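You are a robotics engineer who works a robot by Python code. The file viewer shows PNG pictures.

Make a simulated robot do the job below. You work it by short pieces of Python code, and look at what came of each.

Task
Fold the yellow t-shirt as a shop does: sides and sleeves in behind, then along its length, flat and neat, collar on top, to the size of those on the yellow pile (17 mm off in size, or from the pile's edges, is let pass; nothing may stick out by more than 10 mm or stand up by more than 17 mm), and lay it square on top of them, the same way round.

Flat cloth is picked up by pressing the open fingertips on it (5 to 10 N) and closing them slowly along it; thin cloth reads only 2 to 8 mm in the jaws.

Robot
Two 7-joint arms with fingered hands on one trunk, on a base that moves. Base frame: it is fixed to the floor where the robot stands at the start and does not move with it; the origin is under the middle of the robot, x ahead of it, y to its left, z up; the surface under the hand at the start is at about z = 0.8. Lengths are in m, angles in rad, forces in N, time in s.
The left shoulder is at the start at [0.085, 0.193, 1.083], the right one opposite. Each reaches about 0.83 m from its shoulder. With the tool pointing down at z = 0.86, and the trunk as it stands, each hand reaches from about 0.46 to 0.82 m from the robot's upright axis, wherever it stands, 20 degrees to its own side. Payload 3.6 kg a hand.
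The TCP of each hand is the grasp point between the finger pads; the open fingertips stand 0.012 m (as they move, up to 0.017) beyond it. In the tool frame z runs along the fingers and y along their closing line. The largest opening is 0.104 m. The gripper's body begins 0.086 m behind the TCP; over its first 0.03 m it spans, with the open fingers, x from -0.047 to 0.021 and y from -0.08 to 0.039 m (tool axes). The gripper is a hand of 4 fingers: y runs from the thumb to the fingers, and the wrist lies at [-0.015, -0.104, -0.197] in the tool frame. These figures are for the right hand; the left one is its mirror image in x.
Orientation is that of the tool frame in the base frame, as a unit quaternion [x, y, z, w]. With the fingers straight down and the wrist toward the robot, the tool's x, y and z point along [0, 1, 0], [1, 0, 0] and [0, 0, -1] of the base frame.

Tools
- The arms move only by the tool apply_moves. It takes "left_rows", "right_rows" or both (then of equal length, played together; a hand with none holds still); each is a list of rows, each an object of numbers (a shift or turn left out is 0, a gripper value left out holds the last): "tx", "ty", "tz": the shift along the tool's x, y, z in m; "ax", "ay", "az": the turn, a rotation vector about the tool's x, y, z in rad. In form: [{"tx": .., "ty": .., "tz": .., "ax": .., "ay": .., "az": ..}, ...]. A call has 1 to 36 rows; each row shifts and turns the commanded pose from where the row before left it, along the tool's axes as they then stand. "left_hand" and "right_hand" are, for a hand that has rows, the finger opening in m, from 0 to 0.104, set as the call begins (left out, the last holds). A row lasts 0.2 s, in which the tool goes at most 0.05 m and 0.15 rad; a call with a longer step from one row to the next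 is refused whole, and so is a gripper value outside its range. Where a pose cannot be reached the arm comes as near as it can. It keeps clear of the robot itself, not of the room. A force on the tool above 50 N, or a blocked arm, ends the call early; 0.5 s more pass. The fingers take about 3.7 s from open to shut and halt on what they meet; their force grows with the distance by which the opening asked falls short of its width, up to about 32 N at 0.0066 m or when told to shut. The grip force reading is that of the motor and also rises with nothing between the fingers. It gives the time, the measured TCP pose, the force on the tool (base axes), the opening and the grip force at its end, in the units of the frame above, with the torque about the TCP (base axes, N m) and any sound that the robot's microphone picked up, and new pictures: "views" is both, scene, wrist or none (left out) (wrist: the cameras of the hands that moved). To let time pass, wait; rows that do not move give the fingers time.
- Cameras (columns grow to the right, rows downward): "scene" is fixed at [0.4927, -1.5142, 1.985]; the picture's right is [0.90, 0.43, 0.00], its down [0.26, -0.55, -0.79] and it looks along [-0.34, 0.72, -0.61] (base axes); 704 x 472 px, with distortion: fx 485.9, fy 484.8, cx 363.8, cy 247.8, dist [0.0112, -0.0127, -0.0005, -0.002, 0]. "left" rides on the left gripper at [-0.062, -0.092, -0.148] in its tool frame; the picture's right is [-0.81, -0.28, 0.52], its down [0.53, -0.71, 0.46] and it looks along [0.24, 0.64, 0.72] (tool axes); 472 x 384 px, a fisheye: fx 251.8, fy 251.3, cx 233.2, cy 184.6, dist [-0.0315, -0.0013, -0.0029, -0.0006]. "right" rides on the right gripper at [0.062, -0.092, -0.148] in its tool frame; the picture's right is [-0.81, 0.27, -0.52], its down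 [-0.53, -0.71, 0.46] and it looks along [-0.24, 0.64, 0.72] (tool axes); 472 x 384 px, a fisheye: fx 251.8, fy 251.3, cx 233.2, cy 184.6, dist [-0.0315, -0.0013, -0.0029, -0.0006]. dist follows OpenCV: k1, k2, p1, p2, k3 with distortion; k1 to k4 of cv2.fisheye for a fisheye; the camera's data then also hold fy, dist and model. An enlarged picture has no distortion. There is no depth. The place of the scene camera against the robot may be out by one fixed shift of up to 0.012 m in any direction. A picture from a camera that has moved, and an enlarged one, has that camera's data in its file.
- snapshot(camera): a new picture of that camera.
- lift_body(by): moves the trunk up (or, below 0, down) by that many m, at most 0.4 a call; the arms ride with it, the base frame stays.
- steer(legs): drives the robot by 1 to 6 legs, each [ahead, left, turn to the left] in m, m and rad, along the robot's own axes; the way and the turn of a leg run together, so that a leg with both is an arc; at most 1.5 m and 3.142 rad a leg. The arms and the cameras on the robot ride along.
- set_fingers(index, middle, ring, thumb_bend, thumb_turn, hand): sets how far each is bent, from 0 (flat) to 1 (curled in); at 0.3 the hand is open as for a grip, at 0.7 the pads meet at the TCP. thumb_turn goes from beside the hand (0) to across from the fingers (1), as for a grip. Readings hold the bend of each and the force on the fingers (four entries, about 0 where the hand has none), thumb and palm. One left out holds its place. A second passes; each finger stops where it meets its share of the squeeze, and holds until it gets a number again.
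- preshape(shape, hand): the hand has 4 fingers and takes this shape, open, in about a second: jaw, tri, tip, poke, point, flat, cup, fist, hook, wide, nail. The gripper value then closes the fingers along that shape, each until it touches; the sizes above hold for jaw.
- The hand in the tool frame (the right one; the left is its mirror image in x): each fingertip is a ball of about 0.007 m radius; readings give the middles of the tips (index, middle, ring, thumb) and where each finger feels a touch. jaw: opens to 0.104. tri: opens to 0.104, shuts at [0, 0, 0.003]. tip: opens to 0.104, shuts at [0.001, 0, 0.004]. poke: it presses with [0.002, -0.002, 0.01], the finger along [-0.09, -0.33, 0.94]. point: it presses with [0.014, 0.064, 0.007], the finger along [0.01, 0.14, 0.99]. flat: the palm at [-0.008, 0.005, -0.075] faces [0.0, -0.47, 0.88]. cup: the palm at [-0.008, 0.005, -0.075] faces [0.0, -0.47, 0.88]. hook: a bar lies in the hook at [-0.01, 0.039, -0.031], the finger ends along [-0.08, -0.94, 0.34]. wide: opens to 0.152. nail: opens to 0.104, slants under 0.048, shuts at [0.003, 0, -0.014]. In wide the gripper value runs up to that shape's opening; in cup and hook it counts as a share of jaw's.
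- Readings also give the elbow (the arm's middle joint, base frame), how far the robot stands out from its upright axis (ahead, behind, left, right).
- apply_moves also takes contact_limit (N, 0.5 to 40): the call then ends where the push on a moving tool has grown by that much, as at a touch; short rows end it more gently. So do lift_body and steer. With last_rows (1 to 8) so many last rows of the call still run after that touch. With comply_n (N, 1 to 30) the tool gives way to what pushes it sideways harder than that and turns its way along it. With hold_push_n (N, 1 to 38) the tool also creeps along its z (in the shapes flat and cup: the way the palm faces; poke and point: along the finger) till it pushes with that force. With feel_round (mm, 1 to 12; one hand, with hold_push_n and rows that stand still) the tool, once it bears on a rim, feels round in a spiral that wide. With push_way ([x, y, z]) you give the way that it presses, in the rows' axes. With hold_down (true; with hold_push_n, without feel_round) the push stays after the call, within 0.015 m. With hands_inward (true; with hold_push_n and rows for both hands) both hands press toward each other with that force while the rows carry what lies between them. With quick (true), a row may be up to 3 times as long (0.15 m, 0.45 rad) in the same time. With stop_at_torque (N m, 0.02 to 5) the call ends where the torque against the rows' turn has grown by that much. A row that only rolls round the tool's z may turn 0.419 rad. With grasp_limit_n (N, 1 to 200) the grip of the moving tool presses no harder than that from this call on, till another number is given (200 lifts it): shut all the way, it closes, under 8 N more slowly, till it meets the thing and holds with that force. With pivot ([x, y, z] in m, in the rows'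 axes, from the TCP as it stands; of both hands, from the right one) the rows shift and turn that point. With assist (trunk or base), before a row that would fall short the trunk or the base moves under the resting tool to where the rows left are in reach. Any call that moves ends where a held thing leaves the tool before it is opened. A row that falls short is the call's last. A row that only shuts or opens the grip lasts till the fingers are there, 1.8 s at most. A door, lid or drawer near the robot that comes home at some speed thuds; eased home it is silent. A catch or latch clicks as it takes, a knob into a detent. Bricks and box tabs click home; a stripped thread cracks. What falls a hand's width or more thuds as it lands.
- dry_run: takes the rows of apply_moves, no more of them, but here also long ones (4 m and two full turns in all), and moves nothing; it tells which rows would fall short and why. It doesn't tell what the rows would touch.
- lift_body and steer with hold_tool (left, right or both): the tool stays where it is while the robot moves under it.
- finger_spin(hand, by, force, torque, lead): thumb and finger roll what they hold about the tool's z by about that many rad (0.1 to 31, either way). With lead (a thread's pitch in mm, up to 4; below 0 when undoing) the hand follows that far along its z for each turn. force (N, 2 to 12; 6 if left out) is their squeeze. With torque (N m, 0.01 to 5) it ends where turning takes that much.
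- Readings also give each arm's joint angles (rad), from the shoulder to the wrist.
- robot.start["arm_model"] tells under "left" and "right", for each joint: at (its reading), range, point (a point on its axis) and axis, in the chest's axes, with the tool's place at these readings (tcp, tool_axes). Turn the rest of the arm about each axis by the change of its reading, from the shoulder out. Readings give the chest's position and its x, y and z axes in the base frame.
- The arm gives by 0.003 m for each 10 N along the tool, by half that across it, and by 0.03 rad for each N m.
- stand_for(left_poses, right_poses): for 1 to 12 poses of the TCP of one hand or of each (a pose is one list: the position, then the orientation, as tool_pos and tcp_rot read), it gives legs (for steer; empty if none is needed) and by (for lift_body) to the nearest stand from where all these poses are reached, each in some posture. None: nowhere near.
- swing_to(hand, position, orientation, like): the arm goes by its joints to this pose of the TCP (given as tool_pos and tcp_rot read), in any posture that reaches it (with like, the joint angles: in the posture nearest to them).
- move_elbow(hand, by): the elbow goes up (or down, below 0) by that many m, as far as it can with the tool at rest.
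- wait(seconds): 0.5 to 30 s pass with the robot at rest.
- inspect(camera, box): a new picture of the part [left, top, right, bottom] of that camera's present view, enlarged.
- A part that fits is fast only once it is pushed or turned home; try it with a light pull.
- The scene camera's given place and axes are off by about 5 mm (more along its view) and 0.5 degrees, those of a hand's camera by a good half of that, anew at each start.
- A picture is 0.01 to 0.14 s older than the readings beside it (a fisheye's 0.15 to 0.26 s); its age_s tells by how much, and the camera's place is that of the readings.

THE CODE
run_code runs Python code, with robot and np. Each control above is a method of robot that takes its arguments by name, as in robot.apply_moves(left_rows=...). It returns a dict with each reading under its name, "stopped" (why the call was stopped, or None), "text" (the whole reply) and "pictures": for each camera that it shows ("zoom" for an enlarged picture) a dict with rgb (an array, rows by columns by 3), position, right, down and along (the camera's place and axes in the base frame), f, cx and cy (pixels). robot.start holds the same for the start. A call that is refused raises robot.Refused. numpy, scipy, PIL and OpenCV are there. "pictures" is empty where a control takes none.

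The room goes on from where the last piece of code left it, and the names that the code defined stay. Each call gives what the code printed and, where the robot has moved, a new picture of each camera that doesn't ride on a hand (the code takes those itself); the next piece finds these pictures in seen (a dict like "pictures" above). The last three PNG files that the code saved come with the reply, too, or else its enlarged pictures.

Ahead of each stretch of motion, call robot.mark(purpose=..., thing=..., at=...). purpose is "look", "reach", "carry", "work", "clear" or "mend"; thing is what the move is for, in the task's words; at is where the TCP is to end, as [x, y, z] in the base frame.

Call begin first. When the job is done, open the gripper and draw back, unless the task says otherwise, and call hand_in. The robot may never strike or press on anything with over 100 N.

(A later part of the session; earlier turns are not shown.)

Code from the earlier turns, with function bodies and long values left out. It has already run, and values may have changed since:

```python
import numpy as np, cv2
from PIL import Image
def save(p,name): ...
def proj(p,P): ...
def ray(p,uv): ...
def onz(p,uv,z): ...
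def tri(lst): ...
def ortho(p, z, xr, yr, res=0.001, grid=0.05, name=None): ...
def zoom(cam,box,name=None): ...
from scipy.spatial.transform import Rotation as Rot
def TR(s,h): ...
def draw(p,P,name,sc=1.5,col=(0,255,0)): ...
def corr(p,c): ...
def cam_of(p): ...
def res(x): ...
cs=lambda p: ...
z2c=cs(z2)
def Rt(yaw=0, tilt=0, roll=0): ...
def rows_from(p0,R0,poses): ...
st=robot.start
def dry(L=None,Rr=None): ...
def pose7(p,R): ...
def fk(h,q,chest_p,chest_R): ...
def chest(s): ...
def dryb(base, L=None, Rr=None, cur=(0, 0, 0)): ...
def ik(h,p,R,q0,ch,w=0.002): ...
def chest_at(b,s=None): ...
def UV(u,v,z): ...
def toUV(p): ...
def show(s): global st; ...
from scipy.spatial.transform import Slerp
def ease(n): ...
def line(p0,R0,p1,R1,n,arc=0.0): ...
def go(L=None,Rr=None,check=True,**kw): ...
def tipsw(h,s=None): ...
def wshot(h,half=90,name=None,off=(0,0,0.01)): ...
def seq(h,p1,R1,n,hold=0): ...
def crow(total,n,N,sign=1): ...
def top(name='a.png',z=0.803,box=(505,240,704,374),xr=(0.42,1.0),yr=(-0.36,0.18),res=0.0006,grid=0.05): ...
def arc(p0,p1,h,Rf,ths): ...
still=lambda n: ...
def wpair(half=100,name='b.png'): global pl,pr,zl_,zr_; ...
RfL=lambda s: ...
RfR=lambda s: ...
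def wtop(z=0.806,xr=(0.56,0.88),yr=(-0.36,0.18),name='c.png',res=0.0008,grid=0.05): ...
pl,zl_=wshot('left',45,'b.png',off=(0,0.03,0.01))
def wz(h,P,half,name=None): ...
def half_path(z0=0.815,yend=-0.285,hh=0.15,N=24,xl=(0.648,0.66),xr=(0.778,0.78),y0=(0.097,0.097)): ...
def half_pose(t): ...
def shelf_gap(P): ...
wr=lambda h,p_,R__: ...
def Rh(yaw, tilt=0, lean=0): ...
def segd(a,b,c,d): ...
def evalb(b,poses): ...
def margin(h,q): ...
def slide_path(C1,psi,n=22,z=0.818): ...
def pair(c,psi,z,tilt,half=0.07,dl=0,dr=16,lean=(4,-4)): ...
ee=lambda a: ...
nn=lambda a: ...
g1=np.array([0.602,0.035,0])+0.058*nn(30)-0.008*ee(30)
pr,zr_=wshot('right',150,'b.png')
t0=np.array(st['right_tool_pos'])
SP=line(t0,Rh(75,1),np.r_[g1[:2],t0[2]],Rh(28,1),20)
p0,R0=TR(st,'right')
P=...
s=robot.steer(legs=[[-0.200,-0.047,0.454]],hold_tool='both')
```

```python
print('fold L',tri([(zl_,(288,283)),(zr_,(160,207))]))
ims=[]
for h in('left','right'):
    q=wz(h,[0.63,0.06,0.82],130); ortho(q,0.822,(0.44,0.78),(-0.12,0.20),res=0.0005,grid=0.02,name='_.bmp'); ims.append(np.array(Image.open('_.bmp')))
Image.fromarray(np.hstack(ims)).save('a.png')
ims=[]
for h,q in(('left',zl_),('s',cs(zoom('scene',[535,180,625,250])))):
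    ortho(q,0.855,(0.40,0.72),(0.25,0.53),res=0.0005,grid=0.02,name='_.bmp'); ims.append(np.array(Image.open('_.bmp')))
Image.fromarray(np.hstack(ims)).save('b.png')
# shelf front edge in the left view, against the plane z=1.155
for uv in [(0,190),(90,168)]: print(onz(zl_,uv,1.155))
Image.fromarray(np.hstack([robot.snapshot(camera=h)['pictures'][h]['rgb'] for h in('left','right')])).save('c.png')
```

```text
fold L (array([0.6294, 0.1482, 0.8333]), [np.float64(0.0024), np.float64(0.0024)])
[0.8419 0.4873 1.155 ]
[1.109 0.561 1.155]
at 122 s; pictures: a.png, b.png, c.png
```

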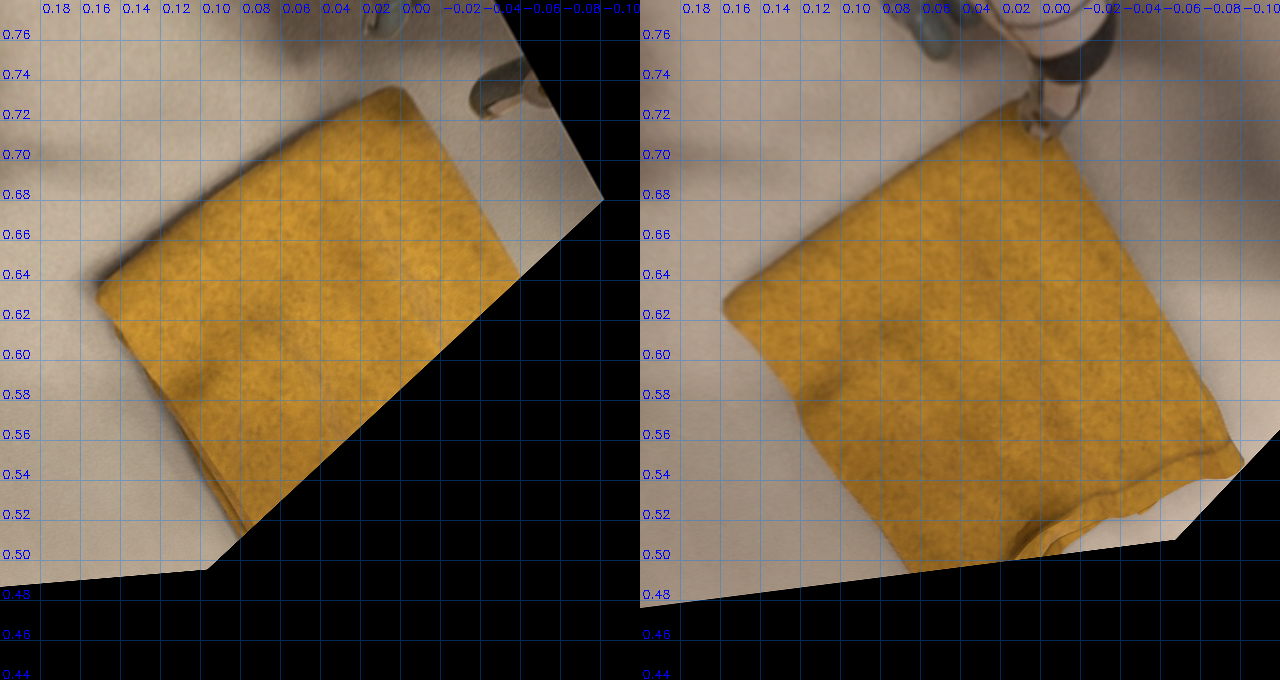

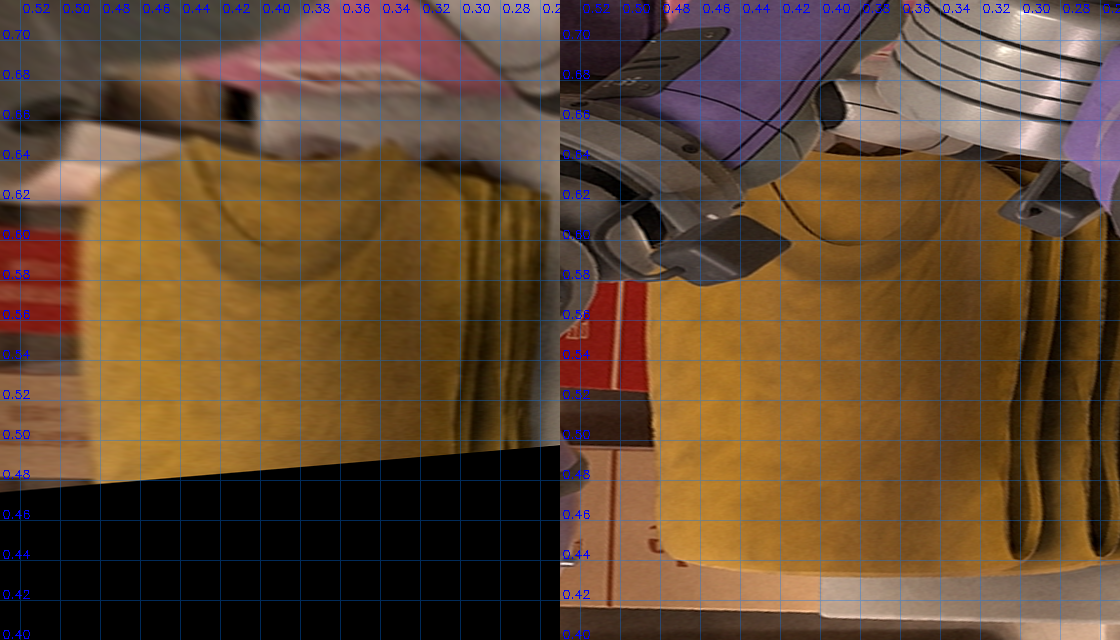

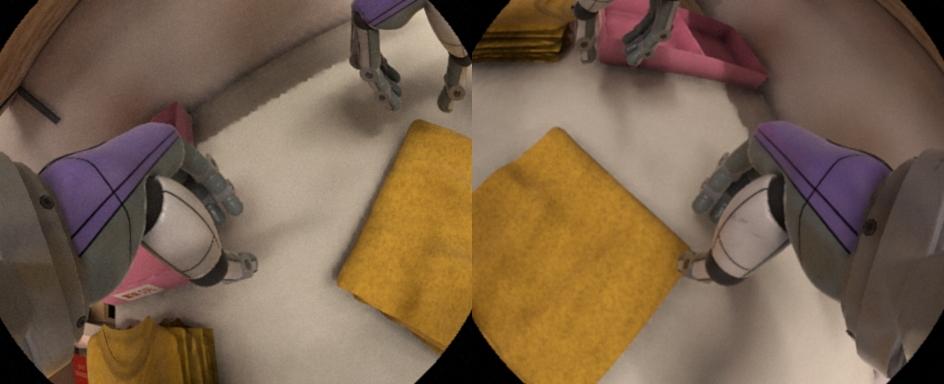

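```python
Fm=np.array([0.6865,0.080,0]); pf=34.5
gL=Fm+0.067*nn(pf)-0.008*ee(pf); gR=Fm-0.067*nn(pf)-0.008*ee(pf)
RL0=Rh(pf-4,-6.5,4); RR0=Rh(pf+11,-6.5,-4)
robot.mark(purpose='reach',thing='fold of the yellow t-shirt',at=list(gR+[0,0,0.815]))
PL=line(*TR(st,'left'),gL+[0,0,0.85],RL0,8,arc=0.005)+[(gL+[0,0,0.838],RL0)]
PR=line(*TR(st,'right'),gR+[0,0,0.85],RR0,8,arc=0.003)+[(gR+[0,0,0.838],RR0)]
s=go(PL,PR,left_hand=0.035)
print(tipsw('left'),tipsw('right'))
for h in('left','right'): print([(round((t-Fm)@ee(pf),4),round((t-Fm)@nn(pf),4)) for t in tipsw(h)])
wpair(90); zoom('scene',[570,245,640,300],'c.png');
```

```text
stopped None t 124.7
left [0.6424 0.1306 0.8382] F [-0.2, -0.3, 0.2] op 0.0344 g 0.0 ff [0.0, 0.0, 0.0, 0.0, 0.0, 0.1] elb [0.301, 0.25, 1.059] q [2.077, 0.066, -1.578, 1.103, 1.035, -1.246, 1.223]
right [0.718  0.0204 0.8378] F [0.2, 0.0, 0.1] op 0.0337 g 0.1 ff [0.0, 0.0, 0.0, 0.0, 0.1, 0.0] elb [0.481, -0.26, 0.988] q [1.721, 0.609, -0.892, 1.22, 1.096, -1.276, 0.105]
["left joints allow a turn about the tool's z of: [1.396, -0.698]", "right joints allow a turn about the tool's z of: [0.873, -0.698]", 'robot x, y, heading: [0.0269, -0.0891, 0.458]', 'stands out: [0.74, 0.28, 0.26, 0.43]', 'chest position: [0.0856, -0.0601, 1.0954]']
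[[0.6665 0.1376 0.8316]
 [0.6585 0.1523 0.831 ]
 [0.651  0.166  0.8338]
 [0.6194 0.1175 0.8383]] [[0.7296 0.0424 0.8317]
 [0.7416 0.0302 0.8308]
 [0.7554 0.0187 0.8333]
 [0.6999 0.0024 0.8373]]
[(np.float64(0.0162), np.float64(0.0588)), (np.float64(0.0179), np.float64(0.0754)), (np.float64(0.0195), np.float64(0.091)), (np.float64(-0.034), np.float64(0.0689))]
[(np.float64(0.0142), np.float64(-0.0554)), (np.float64(0.0172), np.float64(-0.0722)), (np.float64(0.0221), np.float64(-0.0895)), (np.float64(-0.0329), np.float64(-0.0715))]
at 125 s; pictures: scene, b.png, c.png
```

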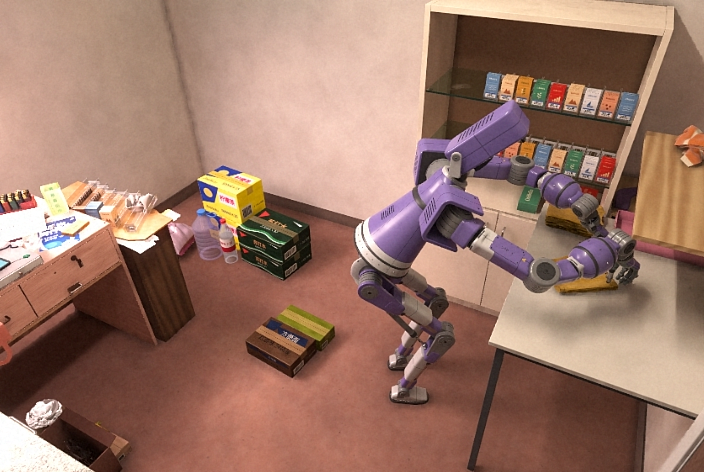

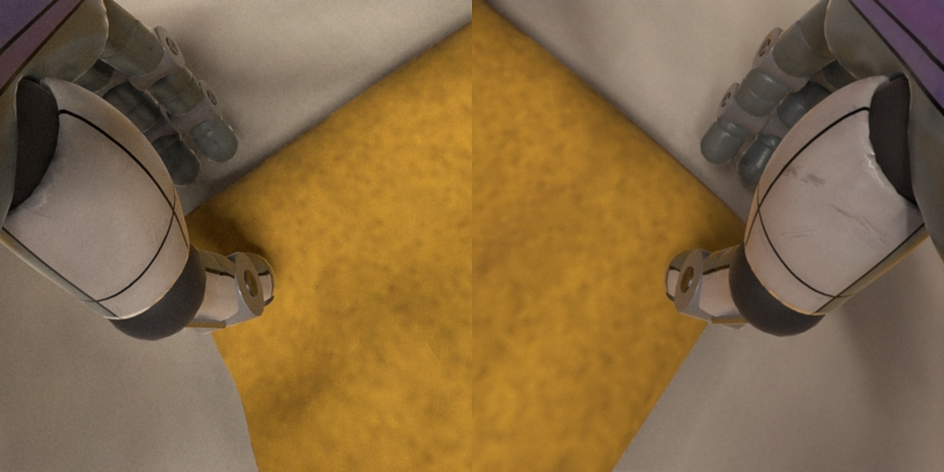

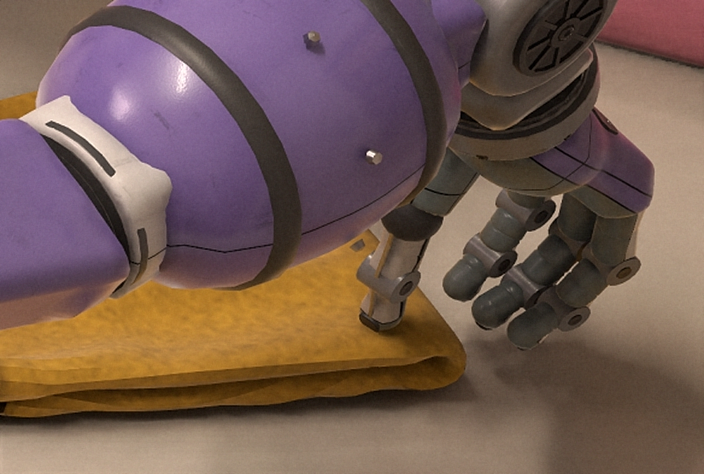

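```python
s=go(seq('left',gL+[0,0,0.819],RL0,4),seq('right',gR+[0,0,0.819],RR0,4))
s=robot.apply_moves(left_rows=still(5),right_rows=still(5),hold_push_n=5.5); show(s)
for h in('left','right'): print([(round(float((t-Fm)@ee(pf)),4),round(float((t-Fm)@nn(pf)),4),round(float(t[2]),4)) for t in tipsw(h)])
wpair(90); zoom('scene',[585,260,640,300],'c.png');
```

```text
stopped None t 125.9
left [0.6417 0.1308 0.819 ] F [-0.5, 0.0, 1.2] op 0.0344 g 0.1 ff [0.0, 0.0, 0.1, 0.0, 0.0, 0.1] elb [0.3, 0.248, 1.049] q [2.042, 0.061, -1.587, 1.089, 1.007, -1.223, 1.237]
right [0.718  0.0199 0.8195] F [0.4, 0.0, 0.7] op 0.0337 g 0.1 ff [0.0, 0.1, 0.1, 0.0, 0.0, 0.0] elb [0.479, -0.2591, 0.98] q [1.693, 0.602, -0.892, 1.199, 1.091, -1.244, 0.089]
["left joints allow a turn about the tool's z of: [1.396, -0.698]", "right joints allow a turn about the tool's z of: [0.873, -0.698]", 'robot x, y, heading: [0.0269, -0.0891, 0.458]', 'stands out: [0.74, 0.28, 0.26, 0.43]', 'chest position: [0.0855, -0.0601, 1.0954]']
stopped None t 127.7
left [0.641  0.1305 0.8159] F [-0.2, 0.0, 4.4] op 0.0348 g 0.0 ff [0.0, 0.2, 0.0, 0.1, 0.0, 0.1] elb [0.3, 0.248, 1.047] q [2.037, 0.061, -1.588, 1.089, 1.004, -1.22, 1.239]
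right [0.7167 0.0199 0.8155] F [1.0, -0.1, 3.8] op 0.0352 g 0.0 ff [0.0, 0.0, 0.0, 0.0, 0.0, 0.0] elb [0.478, -0.259, 0.978] q [1.684, 0.602, -0.892, 1.201, 1.089, -1.239, 0.089]
["left joints allow a turn about the tool's z of: [1.396, -0.698]", "right joints allow a turn about the tool's z of: [0.873, -0.698]", 'robot x, y, heading: [0.0269, -0.0891, 0.458]', 'stands out: [0.74, 0.28, 0.26, 0.43]', 'chest position: [0.0851, -0.0602, 1.0954]']
[(0.015, 0.0597, 0.8092), (0.0166, 0.0763, 0.8086), (0.018, 0.0919, 0.8113), (-0.0335, 0.0685, 0.8157)]
[(0.0128, -0.0551, 0.8093), (0.0158, -0.0719, 0.8083), (0.0207, -0.0892, 0.8107), (-0.0343, -0.0712, 0.8151)]
at 129 s; pictures: scene, b.png, c.png
```

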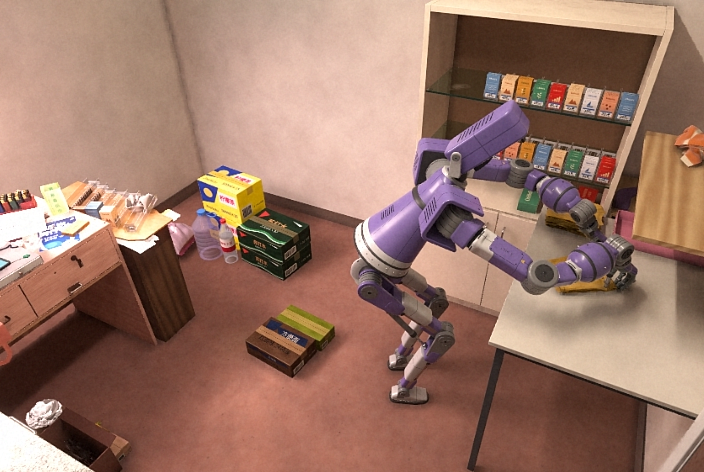

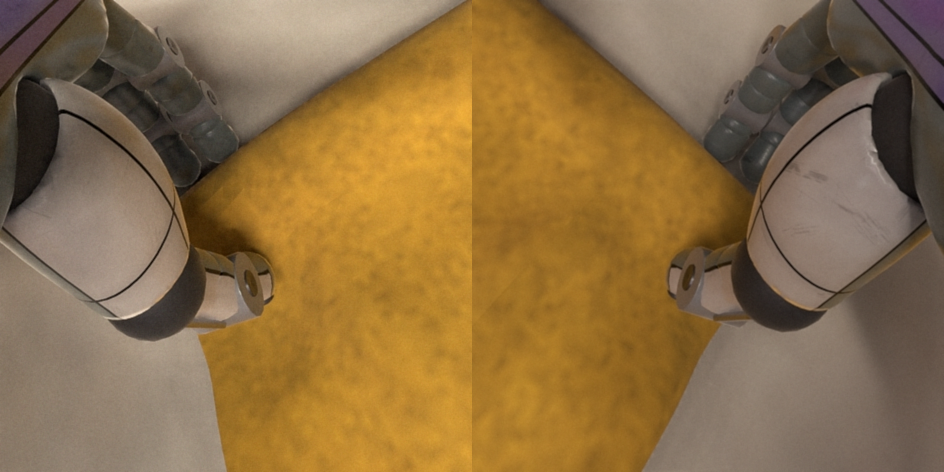

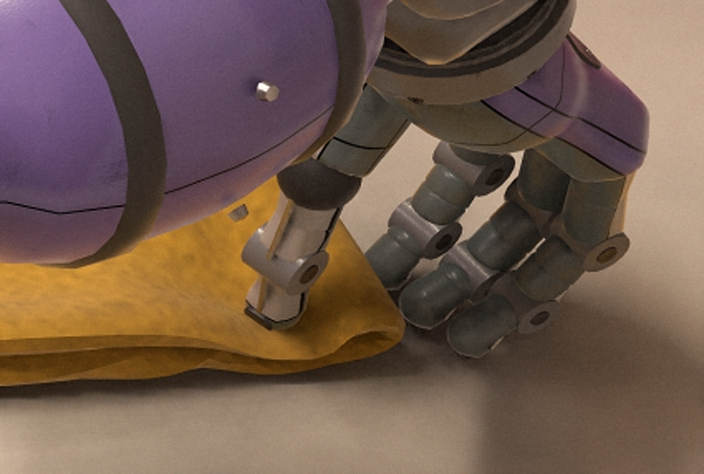

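```python
robot.mark(purpose='work',thing='pinch the fold of the yellow t-shirt',at=list(gR-0.015*ee(pf)+[0,0,0.817]))
cr=[dict(ty=-0.015/6) if i<6 else dict(ty=0.0) for i in range(11)]
s=robot.apply_moves(left_rows=cr,right_rows=cr,left_hand=0.0,right_hand=0.0,hold_push_n=5.5); show(s)
for h in('left','right'): print([(round(float((t-Fm)@ee(pf)),4),round(float((t-Fm)@nn(pf)),4),round(float(t[2]),4)) for t in tipsw(h)])
wpair(90); zoom('scene',[585,260,640,300],'c.png');
```

```text
stopped None t 131.4
left [0.6285 0.1217 0.8174] F [1.7, -1.0, 6.0] op 0.0 g 32.2 ff [0.0, 0.0, 0.0, 0.0, 0.1, 0.1] elb [0.296, 0.256, 1.046] q [2.035, 0.091, -1.588, 1.185, 0.979, -1.253, 1.3]
right [0.7062 0.0098 0.8173] F [-0.6, 0.0, 5.0] op 0.0 g 31.8 ff [0.0, 0.1, 0.1, 0.0, 0.0, 0.1] elb [0.474, -0.276, 0.975] q [1.655, 0.651, -0.881, 1.29, 1.091, -1.251, 0.124]
["left joints allow a turn about the tool's z of: [1.396, -0.873]", "right joints allow a turn about the tool's z of: [1.047, -0.873]", 'robot x, y, heading: [0.027, -0.0891, 0.458]', 'stands out: [0.72, 0.28, 0.26, 0.44]', 'chest position: [0.085, -0.0603, 1.0955]']
[(-0.0222, 0.0603, 0.8136), (-0.0203, 0.078, 0.8113), (-0.0226, 0.0952, 0.8152), (-0.0384, 0.0686, 0.8159)]
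[(-0.0206, -0.0609, 0.8126), (-0.0171, -0.0775, 0.8109), (-0.018, -0.0966, 0.815), (-0.0361, -0.0704, 0.816)]
at 132 s; pictures: scene, b.png, c.png
```

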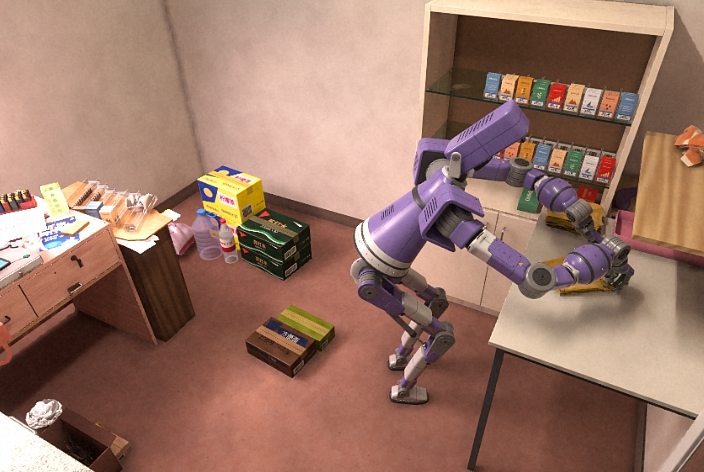

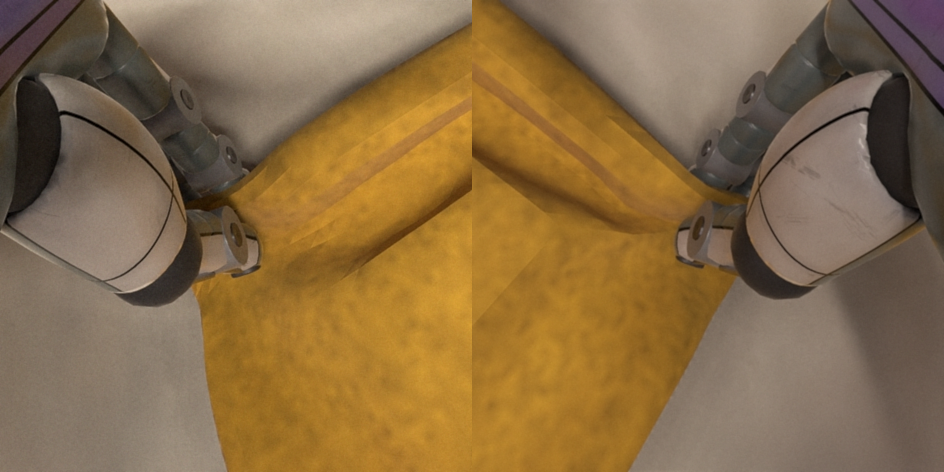

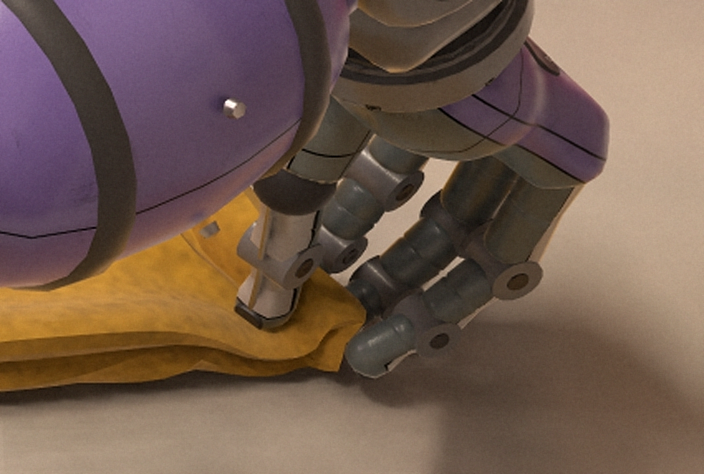

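```python
P0L,_=TR(st,'left');P0R,_=TR(st,'right'); ax=31.5
def peel(d,h,tilt,rise=0):
    return (P0L-d*ee(ax)+[0,0,h+rise],Rh(pf-4,tilt,4)),(P0R-d*ee(ax)+[0,0,h],Rh(pf+11,tilt,-4))
robot.mark(purpose='carry',thing='folded yellow t-shirt to the pile',at=[0.455,0.325,0.885])
pp=[peel(*a) for a in [(0,0.005,-6.5),(0.002,0.014,-6),(0.007,0.026,-5),(0.014,0.039,-3),(0.022,0.05,-1)]]
s=go([x[0] for x in pp],[x[1] for x in pp])
wpair(110); zoom('scene',[555,240,645,305],'c.png');
```

```text
stopped None t 133.4
left [0.6099 0.1106 0.8644] F [0.5, -1.0, 0.0] op 0.0 g 32.3 ff [0.1, 0.0, 0.0, 0.1, 0.0, 0.1] elb [0.29, 0.272, 1.068] q [2.103, 0.143, -1.569, 1.407, 0.916, -1.379, 1.431]
right [ 0.6876 -0.0027  0.864 ] F [-0.3, 0.8, -0.3] op 0.0 g 32.5 ff [0.0, 0.1, 0.0, 0.1, 0.1, 0.0] elb [0.467, -0.314, 0.98] q [1.623, 0.773, -0.815, 1.538, 1.094, -1.271, 0.236]
["left joints allow a turn about the tool's z of: [1.92, -1.047]", "right joints allow a turn about the tool's z of: [1.047, -1.222]", 'robot x, y, heading: [0.0269, -0.0891, 0.458]', 'stands out: [0.68, 0.28, 0.27, 0.47]', 'chest position: [0.0857, -0.0601, 1.0954]']
at 133 s; pictures: scene, b.png, c.png
```

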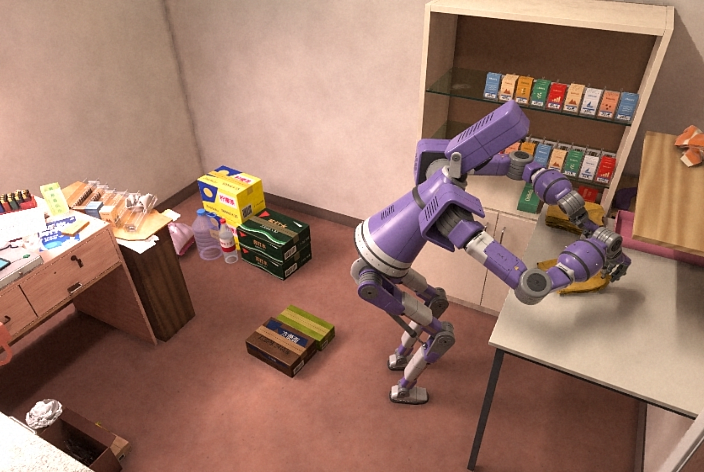

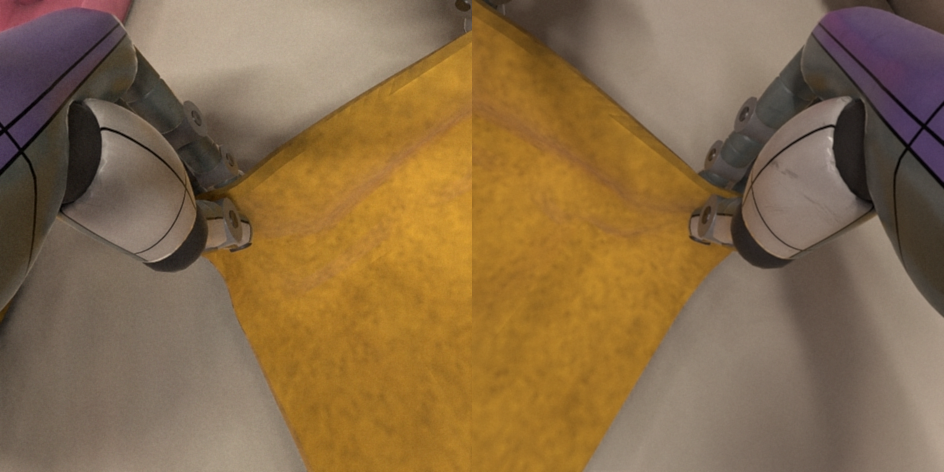

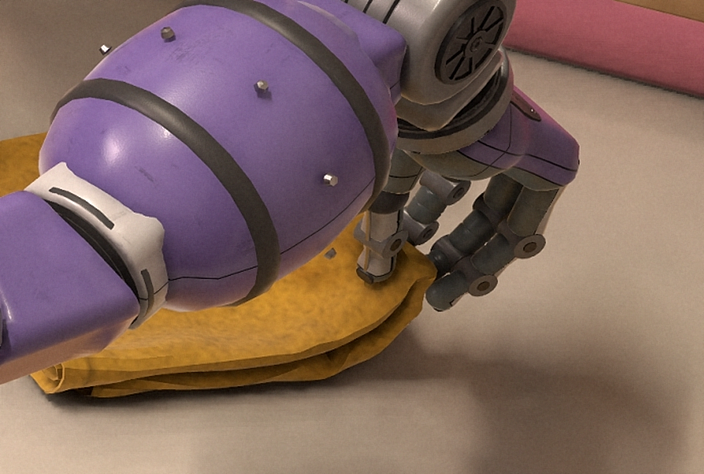

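```python
pp=[peel(0.022+0.112*t,0.05+0.165*t,-1+11*t,0.007*t) for t in ease(12)]
print(np.round([shelf_gap(wr('right',*x[1])) for x in pp],3))
s=go([x[0] for x in pp],[x[1] for x in pp])
wpair(170); zA=cs(zoom('scene',[525,205,645,315],'c.png'))
```

```text
[0.098 0.095 0.093 0.095 0.1   0.108 0.119 0.132 0.143 0.153 0.162 0.17 ]
stopped None t 136.2
left [0.514  0.0524 1.0392] F [0.4, -0.8, -0.2] op 0.0 g 31.6 ff [0.0, 0.1, 0.0, 0.0, 0.1, 0.0] elb [0.27, 0.273, 1.185] q [2.475, 0.176, -1.457, 1.868, 1.101, -1.728, 1.73]
right [ 0.5919 -0.0608  1.0329] F [-0.5, 0.7, -0.5] op 0.0 g 32.4 ff [0.1, 0.0, 0.1, 0.0, 0.0, 0.0] elb [0.441, -0.4, 1.039] q [1.716, 1.089, -0.579, 2.073, 1.314, -1.443, 0.506]
["left joints allow a turn about the tool's z of: [3.316, -1.92]", "right joints allow a turn about the tool's z of: [2.793, -3.142]", 'robot x, y, heading: [0.0269, -0.0891, 0.458]', 'stands out: [0.57, 0.28, 0.28, 0.54]', 'chest position: [0.0855, -0.0602, 1.0953]']
at 137 s; pictures: scene, b.png, c.png
```

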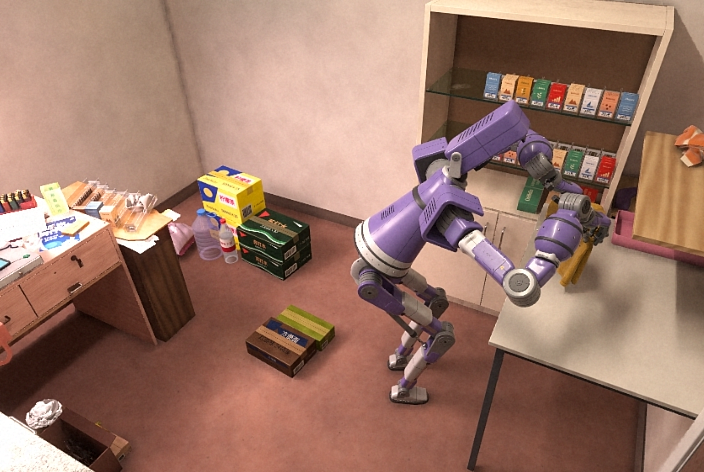

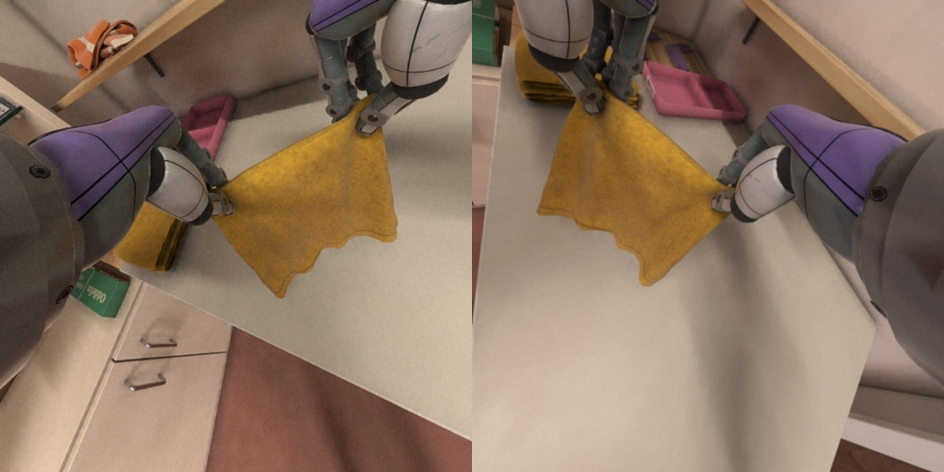

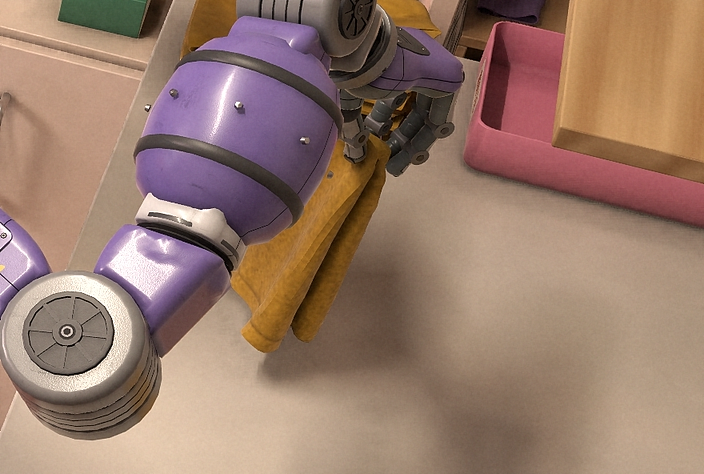

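```python
hl=tri([(zl_,(281,297)),(zr_,(66,213))]);hr=tri([(zl_,(396,240)),(zr_,(174,287)),(zA,(262,352))]); print(hl,hr)
mid=(np.array(st['left_tool_pos'])+np.array(st['right_tool_pos']))/2
for X in (hl[0],hr[0],np.array(st['left_tool_pos']),np.array(st['right_tool_pos']),*tipsw('left'),*tipsw('right')): print(round((X-mid)@ee(ax),4),round((X-mid)@nn(ax),4),round(X[2]-mid[2],4))
# shelf's front edge: far end seen by both hand cameras
print(tri([(zl_,(52,106)),(z2c,(470,92))]))
zoom('scene',[550,235,610,300],'a.png');
```

```text
(array([0.4509, 0.0343, 0.8712]), [np.float64(0.002), np.float64(0.002)]) (array([ 0.5551, -0.0947,  0.8346]), [np.float64(0.0025), np.float64(0.0065), np.float64(0.0088)])
-0.0669 0.0862 -0.1649
-0.0454 -0.0783 -0.2015
-0.0036 0.0686 0.0031
0.0036 -0.0686 -0.0031
0.0014 0.061 -0.0011
0.0018 0.0814 -0.0019
-0.0033 0.0966 0.0009
-0.0171 0.0685 -0.0036
0.0074 -0.0602 -0.0064
0.0114 -0.0776 -0.0083
0.0108 -0.0958 -0.0052
-0.008 -0.0703 -0.008
(array([0.7013, 0.564 , 1.1565]), [np.float64(0.0053), np.float64(0.0053)])
at 137 s; pictures: a.png
```

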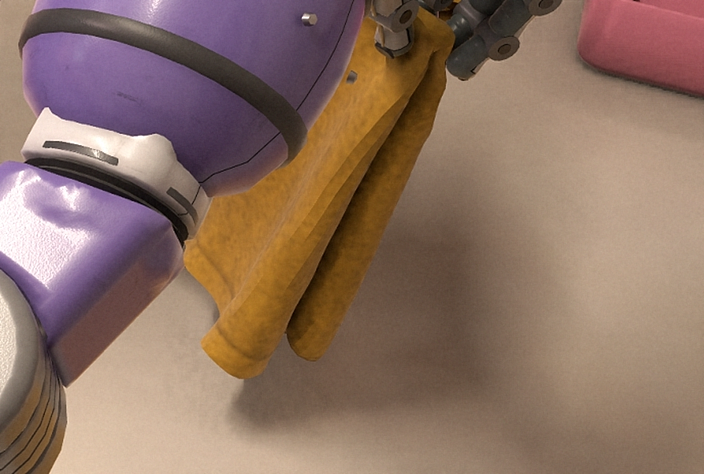

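```python
def hold(x,y,z,tilt,lead=(0,0.007),yaw=(8,20),half=0.0687):
    return (np.array([x-lead[0]/2,y+half,z+lead[1]/2]),Rh(yaw[0],tilt,0)),(np.array([x+lead[0]/2,y-half,z-lead[1]/2]),Rh(yaw[1],tilt,-2))
pL,RL=TR(st,'left');pR,RR=TR(st,'right')
W=hold(0.635,0.393,1.092,46)
N=20; m0=(pL+pR)/2; m1=(W[0][0]+W[1][0])/2
slL=Slerp([0,1],Rot.from_matrix([RL,W[0][1]]));slR=Slerp([0,1],Rot.from_matrix([RR,W[1][1]]))
PL=[];PR=[]
tt=np.arange(1,N+1)/N; tt=0.25*tt+0.75*(3*tt**2-2*tt**3)
for t in tt:
    t=min(t,1); m=m0*(1-t)+m1*t; m[2]=m0[2]+(m1[2]-m0[2])*min(1,np.sin(min(1,t/0.45)*np.pi/2)); a=34.5*(1-t)
    d=0.0687*nn(a)+[0,0,0.0035]
    PL.append((m+d,slL(t).as_matrix()));PR.append((m-d,slR(t).as_matrix()))
later=[hold(0.675,0.393,1.065,48),hold(0.60,0.393,1.0,48),hold(0.52,0.393,0.93,46),hold(0.45,0.393,0.885,44,lead=(0.007,0))]
print(dry(PL+[x[0] for x in later],PR+[x[1] for x in later])['text'])
ch=chest(st)
for h,ps in(('left',PL[3::4]+[x[0] for x in later]),('right',PR[3::4]+[x[1] for x in later])):
    q=np.array(st[h+'_joint angles'])
    for p_,R__ in ps:
        q,e,P=ik(h,p_,R__,q,ch); print(h,p_,'e',round(e,4),'elb',P[3],'wr',P[5],q.round(2))
```

```text
every row is in reach
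left fingertips at the last pose, as now bent (base frame): [[0.453, 0.456, 0.885], [0.45, 0.476, 0.885], [0.442, 0.49, 0.886], [0.439, 0.461, 0.874]]
right fingertips at the last pose, as now bent (base frame): [[0.458, 0.335, 0.886], [0.464, 0.318, 0.885], [0.464, 0.299, 0.885], [0.447, 0.325, 0.875]]
left [0.529  0.1061 1.0637] e 0.0 elb [0.2419 0.3117 1.1871] wr [0.3825 0.0618 1.2269] [ 2.49  0.33 -1.46  1.9   1.04 -1.63  1.59]
left [0.5571 0.2041 1.093 ] e 0.0 elb [0.1889 0.3663 1.1726] wr [0.3865 0.1632 1.2318] [ 2.47  0.58 -1.47  1.88  0.92 -1.37  1.33]
left [0.5902 0.3155 1.0955] e 0.0 elb [0.1407 0.4024 1.1397] wr [0.3966 0.2828 1.2029] [ 2.38  0.78 -1.49  1.75  0.81 -0.95  1.09]
left [0.6192 0.4107 1.0955] e 0.0 elb [0.1266 0.4109 1.1231] wr [0.4107 0.3886 1.1737] [ 2.32  0.84 -1.54  1.46  0.88 -0.51  0.81]
left [0.635  0.4617 1.0955] e 0.0001 elb [0.1356 0.4071 1.1244] wr [0.4205 0.4466 1.1574] [ 2.33  0.81 -1.63  1.22  1.23 -0.25  0.43]
left [0.675  0.4617 1.0685] e 0.0001 elb [0.1749 0.3888 1.1137] wr [0.4585 0.4464 1.1229] [ 2.28  0.67 -1.68  1.03  1.32 -0.12  0.35]
left [0.6    0.4617 1.0035] e 0.0001 elb [0.0967 0.4183 1.031 ] wr [0.3835 0.4466 1.058 ] [ 1.85  0.92 -1.17  1.43  0.76 -0.25  0.61]
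left [0.52   0.4617 0.9335] e 0.0001 elb [0.0173 0.4201 0.9933] wr [0.3055 0.4468 0.9955] [ 1.44  1.11 -0.9   1.68  0.54 -0.21  0.74]
left [0.4465 0.4617 0.885 ] e 0.0001 elb [-0.0513  0.4088  0.9824] wr [0.2343 0.4471 0.9544] [ 0.95  1.23 -0.54  1.82  0.41 -0.14  0.82]
right [ 0.5979 -0.0128  1.0567] e 0.0 elb [ 0.4668 -0.3554  1.0408] wr [ 0.5024 -0.1314  1.2206] [ 1.82  0.93 -0.65  2.06  1.14 -1.5   0.64]
right [0.6085 0.0767 1.086 ] e 0.0 elb [ 0.4931 -0.2702  1.0501] wr [ 0.4802 -0.0411  1.2265] [ 1.95  0.66 -0.8   1.99  0.8  -1.56  0.82]
right [0.6201 0.1814 1.0885] e 0.0 elb [ 0.4925 -0.1766  1.0516] wr [0.4586 0.0712 1.1974] [ 1.99  0.37 -0.99  1.8   0.39 -1.53  0.99]
right [0.6298 0.2737 1.0885] e 0.0 elb [ 0.467  -0.0922  1.0594] wr [0.4447 0.1756 1.1671] [ 2.04  0.09 -1.14  1.46  0.1  -1.45  1.15]
right [0.635  0.3243 1.0885] e 0.0 elb [ 0.4386 -0.043   1.0681] wr [0.4394 0.2347 1.1498] [ 2.07 -0.08 -1.2   1.19 -0.03 -1.37  1.26]
right [0.675  0.3243 1.0615] e 0.0 elb [ 0.4401 -0.0466  1.0559] wr [0.4774 0.2343 1.1153] [ 2.03 -0.07 -1.24  1.07 -0.09 -1.22  1.32]
right [0.6    0.3243 0.9965] e 0.0 elb [ 0.4335 -0.0506  1.0098] wr [0.4024 0.2343 1.0503] [ 1.89 -0.07 -1.33  1.32 -0.21 -1.44  1.42]
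right [0.52   0.3243 0.9265] e 0.0 elb [ 0.4092 -0.0413  0.9673] wr [0.3244 0.2347 0.9879] [ 1.75 -0.13 -1.44  1.43 -0.31 -1.62  1.5 ]
right [0.4535 0.3243 0.885 ] e 0.0 elb [ 0.3809 -0.0275  0.9418] wr [0.2601 0.2353 0.9538] [ 1.65 -0.21 -1.52  1.47 -0.36 -1.75  1.54]
at 137 s; pictures: scene
```

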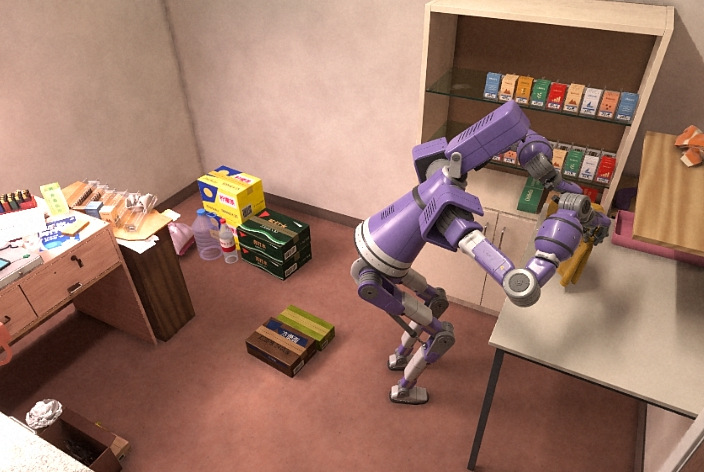

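```python
W=hold(0.635,0.393,1.092,43)
slL=Slerp([0,1],Rot.from_matrix([RL,W[0][1]]));slR=Slerp([0,1],Rot.from_matrix([RR,W[1][1]]))
PL=[(p_,slL(min(t,1)).as_matrix()) for (p_,_),t in zip(PL,tt)];PR=[(p_,slR(min(t,1)).as_matrix()) for (p_,_),t in zip(PR,tt)]
robot.mark(purpose='carry',thing='folded yellow t-shirt to the pile',at=[0.453,0.324,0.885])
s=go(PL,PR)
wpair(190); zA=cs(zoom('scene',[530,140,650,260],'c.png'))
```

```text
stopped None t 141.8
left [0.6347 0.4629 1.0961] F [-0.3, -1.2, -0.2] op 0.0 g 32.2 ff [0.0, 0.1, 0.0, 0.0, 0.0, 0.0] elb [0.142, 0.405, 1.119] q [2.29, 0.791, -1.52, 1.192, 1.332, -0.36, 0.271]
right [0.6347 0.3256 1.0891] F [-0.4, 0.2, -1.0] op 0.0 g 31.6 ff [0.0, 0.0, 0.0, 0.1, 0.1, 0.1] elb [0.439, -0.043, 1.084] q [2.121, -0.082, -1.244, 1.157, 0.077, -1.368, 1.278]
["left joints allow a turn about the tool's z of: [0.0, 0.0]", "right joints allow a turn about the tool's z of: [0.524, -1.745]", 'robot x, y, heading: [0.0269, -0.0891, 0.458]', 'stands out: [0.82, 0.28, 0.46, 0.26]', 'chest position: [0.0854, -0.06, 1.0966]']
at 143 s; pictures: scene, b.png, c.png
```

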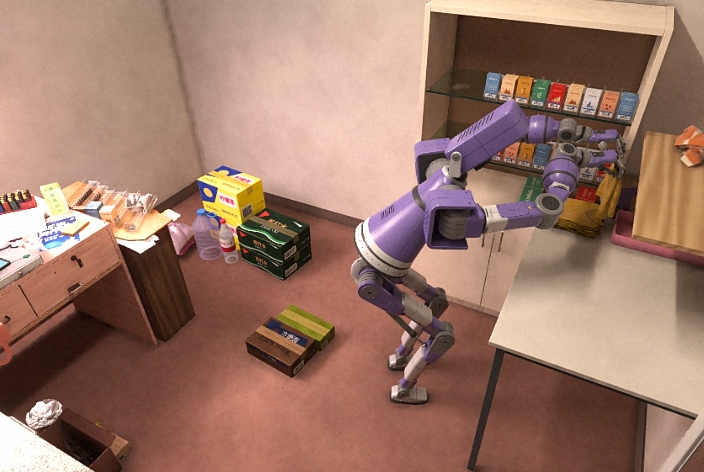

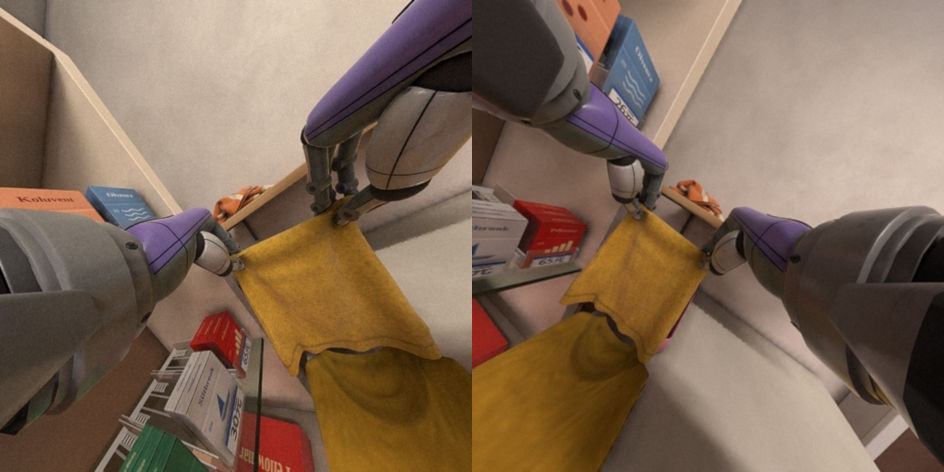

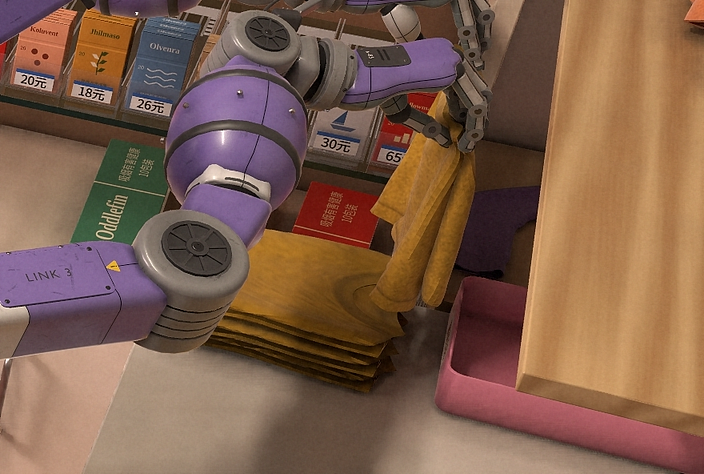

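```python
print('hemL',tri([(zl_,(294,375)),(zr_,(88,303)),(zA,(372,210))]))
print('hemR',tri([(zl_,(441,358)),(zr_,(170,362)),(zA,(378,306))]))
def ony(p,uv,y):
    d=ray(p,uv); return p['position']+d*(y-p['position'][1])/d[1]
print('shoulder R',ony(zA,(432,305),0.305),ony(zA,(432,305),0.315),'hem R',ony(zA,(385,311),0.305))
print('tray rim',onz(zA,(464,279),0.835),onz(zA,(437,392),0.835),onz(zA,(437,405),0.80))
zB=cs(zoom('scene',[580,160,630,232],'a.png'))
wz('right',[0.63,0.39,0.88],60,'b.png');wz('left',[0.63,0.39,0.88],60,'c.png');
```

```text
hemL (array([0.593 , 0.4785, 0.9049]), [np.float64(0.0026), np.float64(0.003), np.float64(0.0018)])
hemR (array([0.615 , 0.3163, 0.8878]), [np.float64(0.0053), np.float64(0.0045), np.float64(0.0045)])
shoulder R [0.6644 0.305  0.9105] [0.6654 0.315  0.9046] hem R [0.626  0.305  0.8923]
tray rim [0.7039 0.5003 0.835 ] [0.6923 0.2715 0.835 ] [0.7    0.3024 0.8   ]
at 143 s; pictures: a.png, b.png, c.png
```

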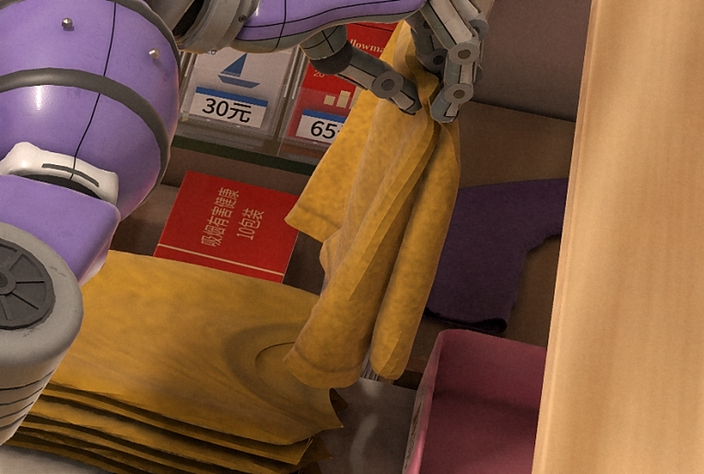

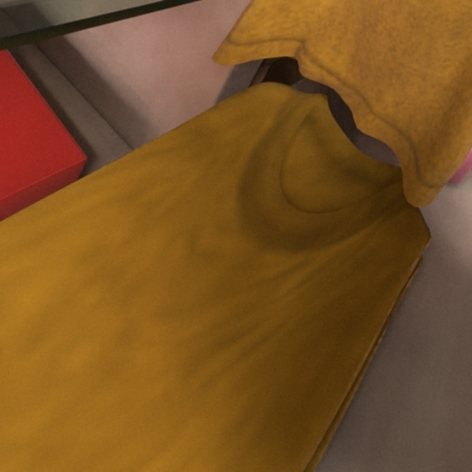

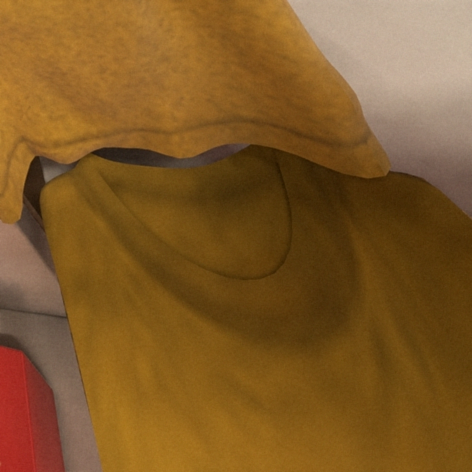

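```python
wp=[(0.645,1.090),(0.660,1.084),(0.674,1.074),(0.683,1.061),(0.686,1.048),(0.683,1.039),(0.673,1.034),(0.660,1.032),(0.645,1.030),(0.630,1.027),(0.615,1.022),(0.602,1.015),(0.592,1.008)]
pp=[hold(x,0.392,z,43,lead=(0.002,0.003)) for x,z in wp]
s=go([x[0] for x in pp],[x[1] for x in pp])
wpair(190); zB=cs(zoom('scene',[550,160,640,250],'a.png'))
```

```text
stopped None t 146.0
left [0.5907 0.4599 1.0103] F [-0.2, -1.0, -0.1] op 0.0 g 31.6 ff [0.1, 0.0, 0.1, 0.0, 0.1, 0.0] elb [0.092, 0.423, 1.061] q [2.002, 0.96, -1.346, 1.456, 0.895, -0.312, 0.581]
right [0.5936 0.3221 1.0067] F [-0.3, 0.4, -0.9] op 0.0 g 31.7 ff [0.0, 0.0, 0.0, 0.1, 0.1, 0.1] elb [0.444, -0.051, 1.068] q [2.093, -0.047, -1.508, 1.325, 0.106, -1.482, 1.538]
["left joints allow a turn about the tool's z of: [0.0, -1.047]", "right joints allow a turn about the tool's z of: [0.698, -1.396]", 'robot x, y, heading: [0.0269, -0.0891, 0.458]', 'stands out: [0.77, 0.28, 0.5, 0.26]', 'chest position: [0.0855, -0.0602, 1.0965]']
at 146 s; pictures: scene, b.png, a.png
```

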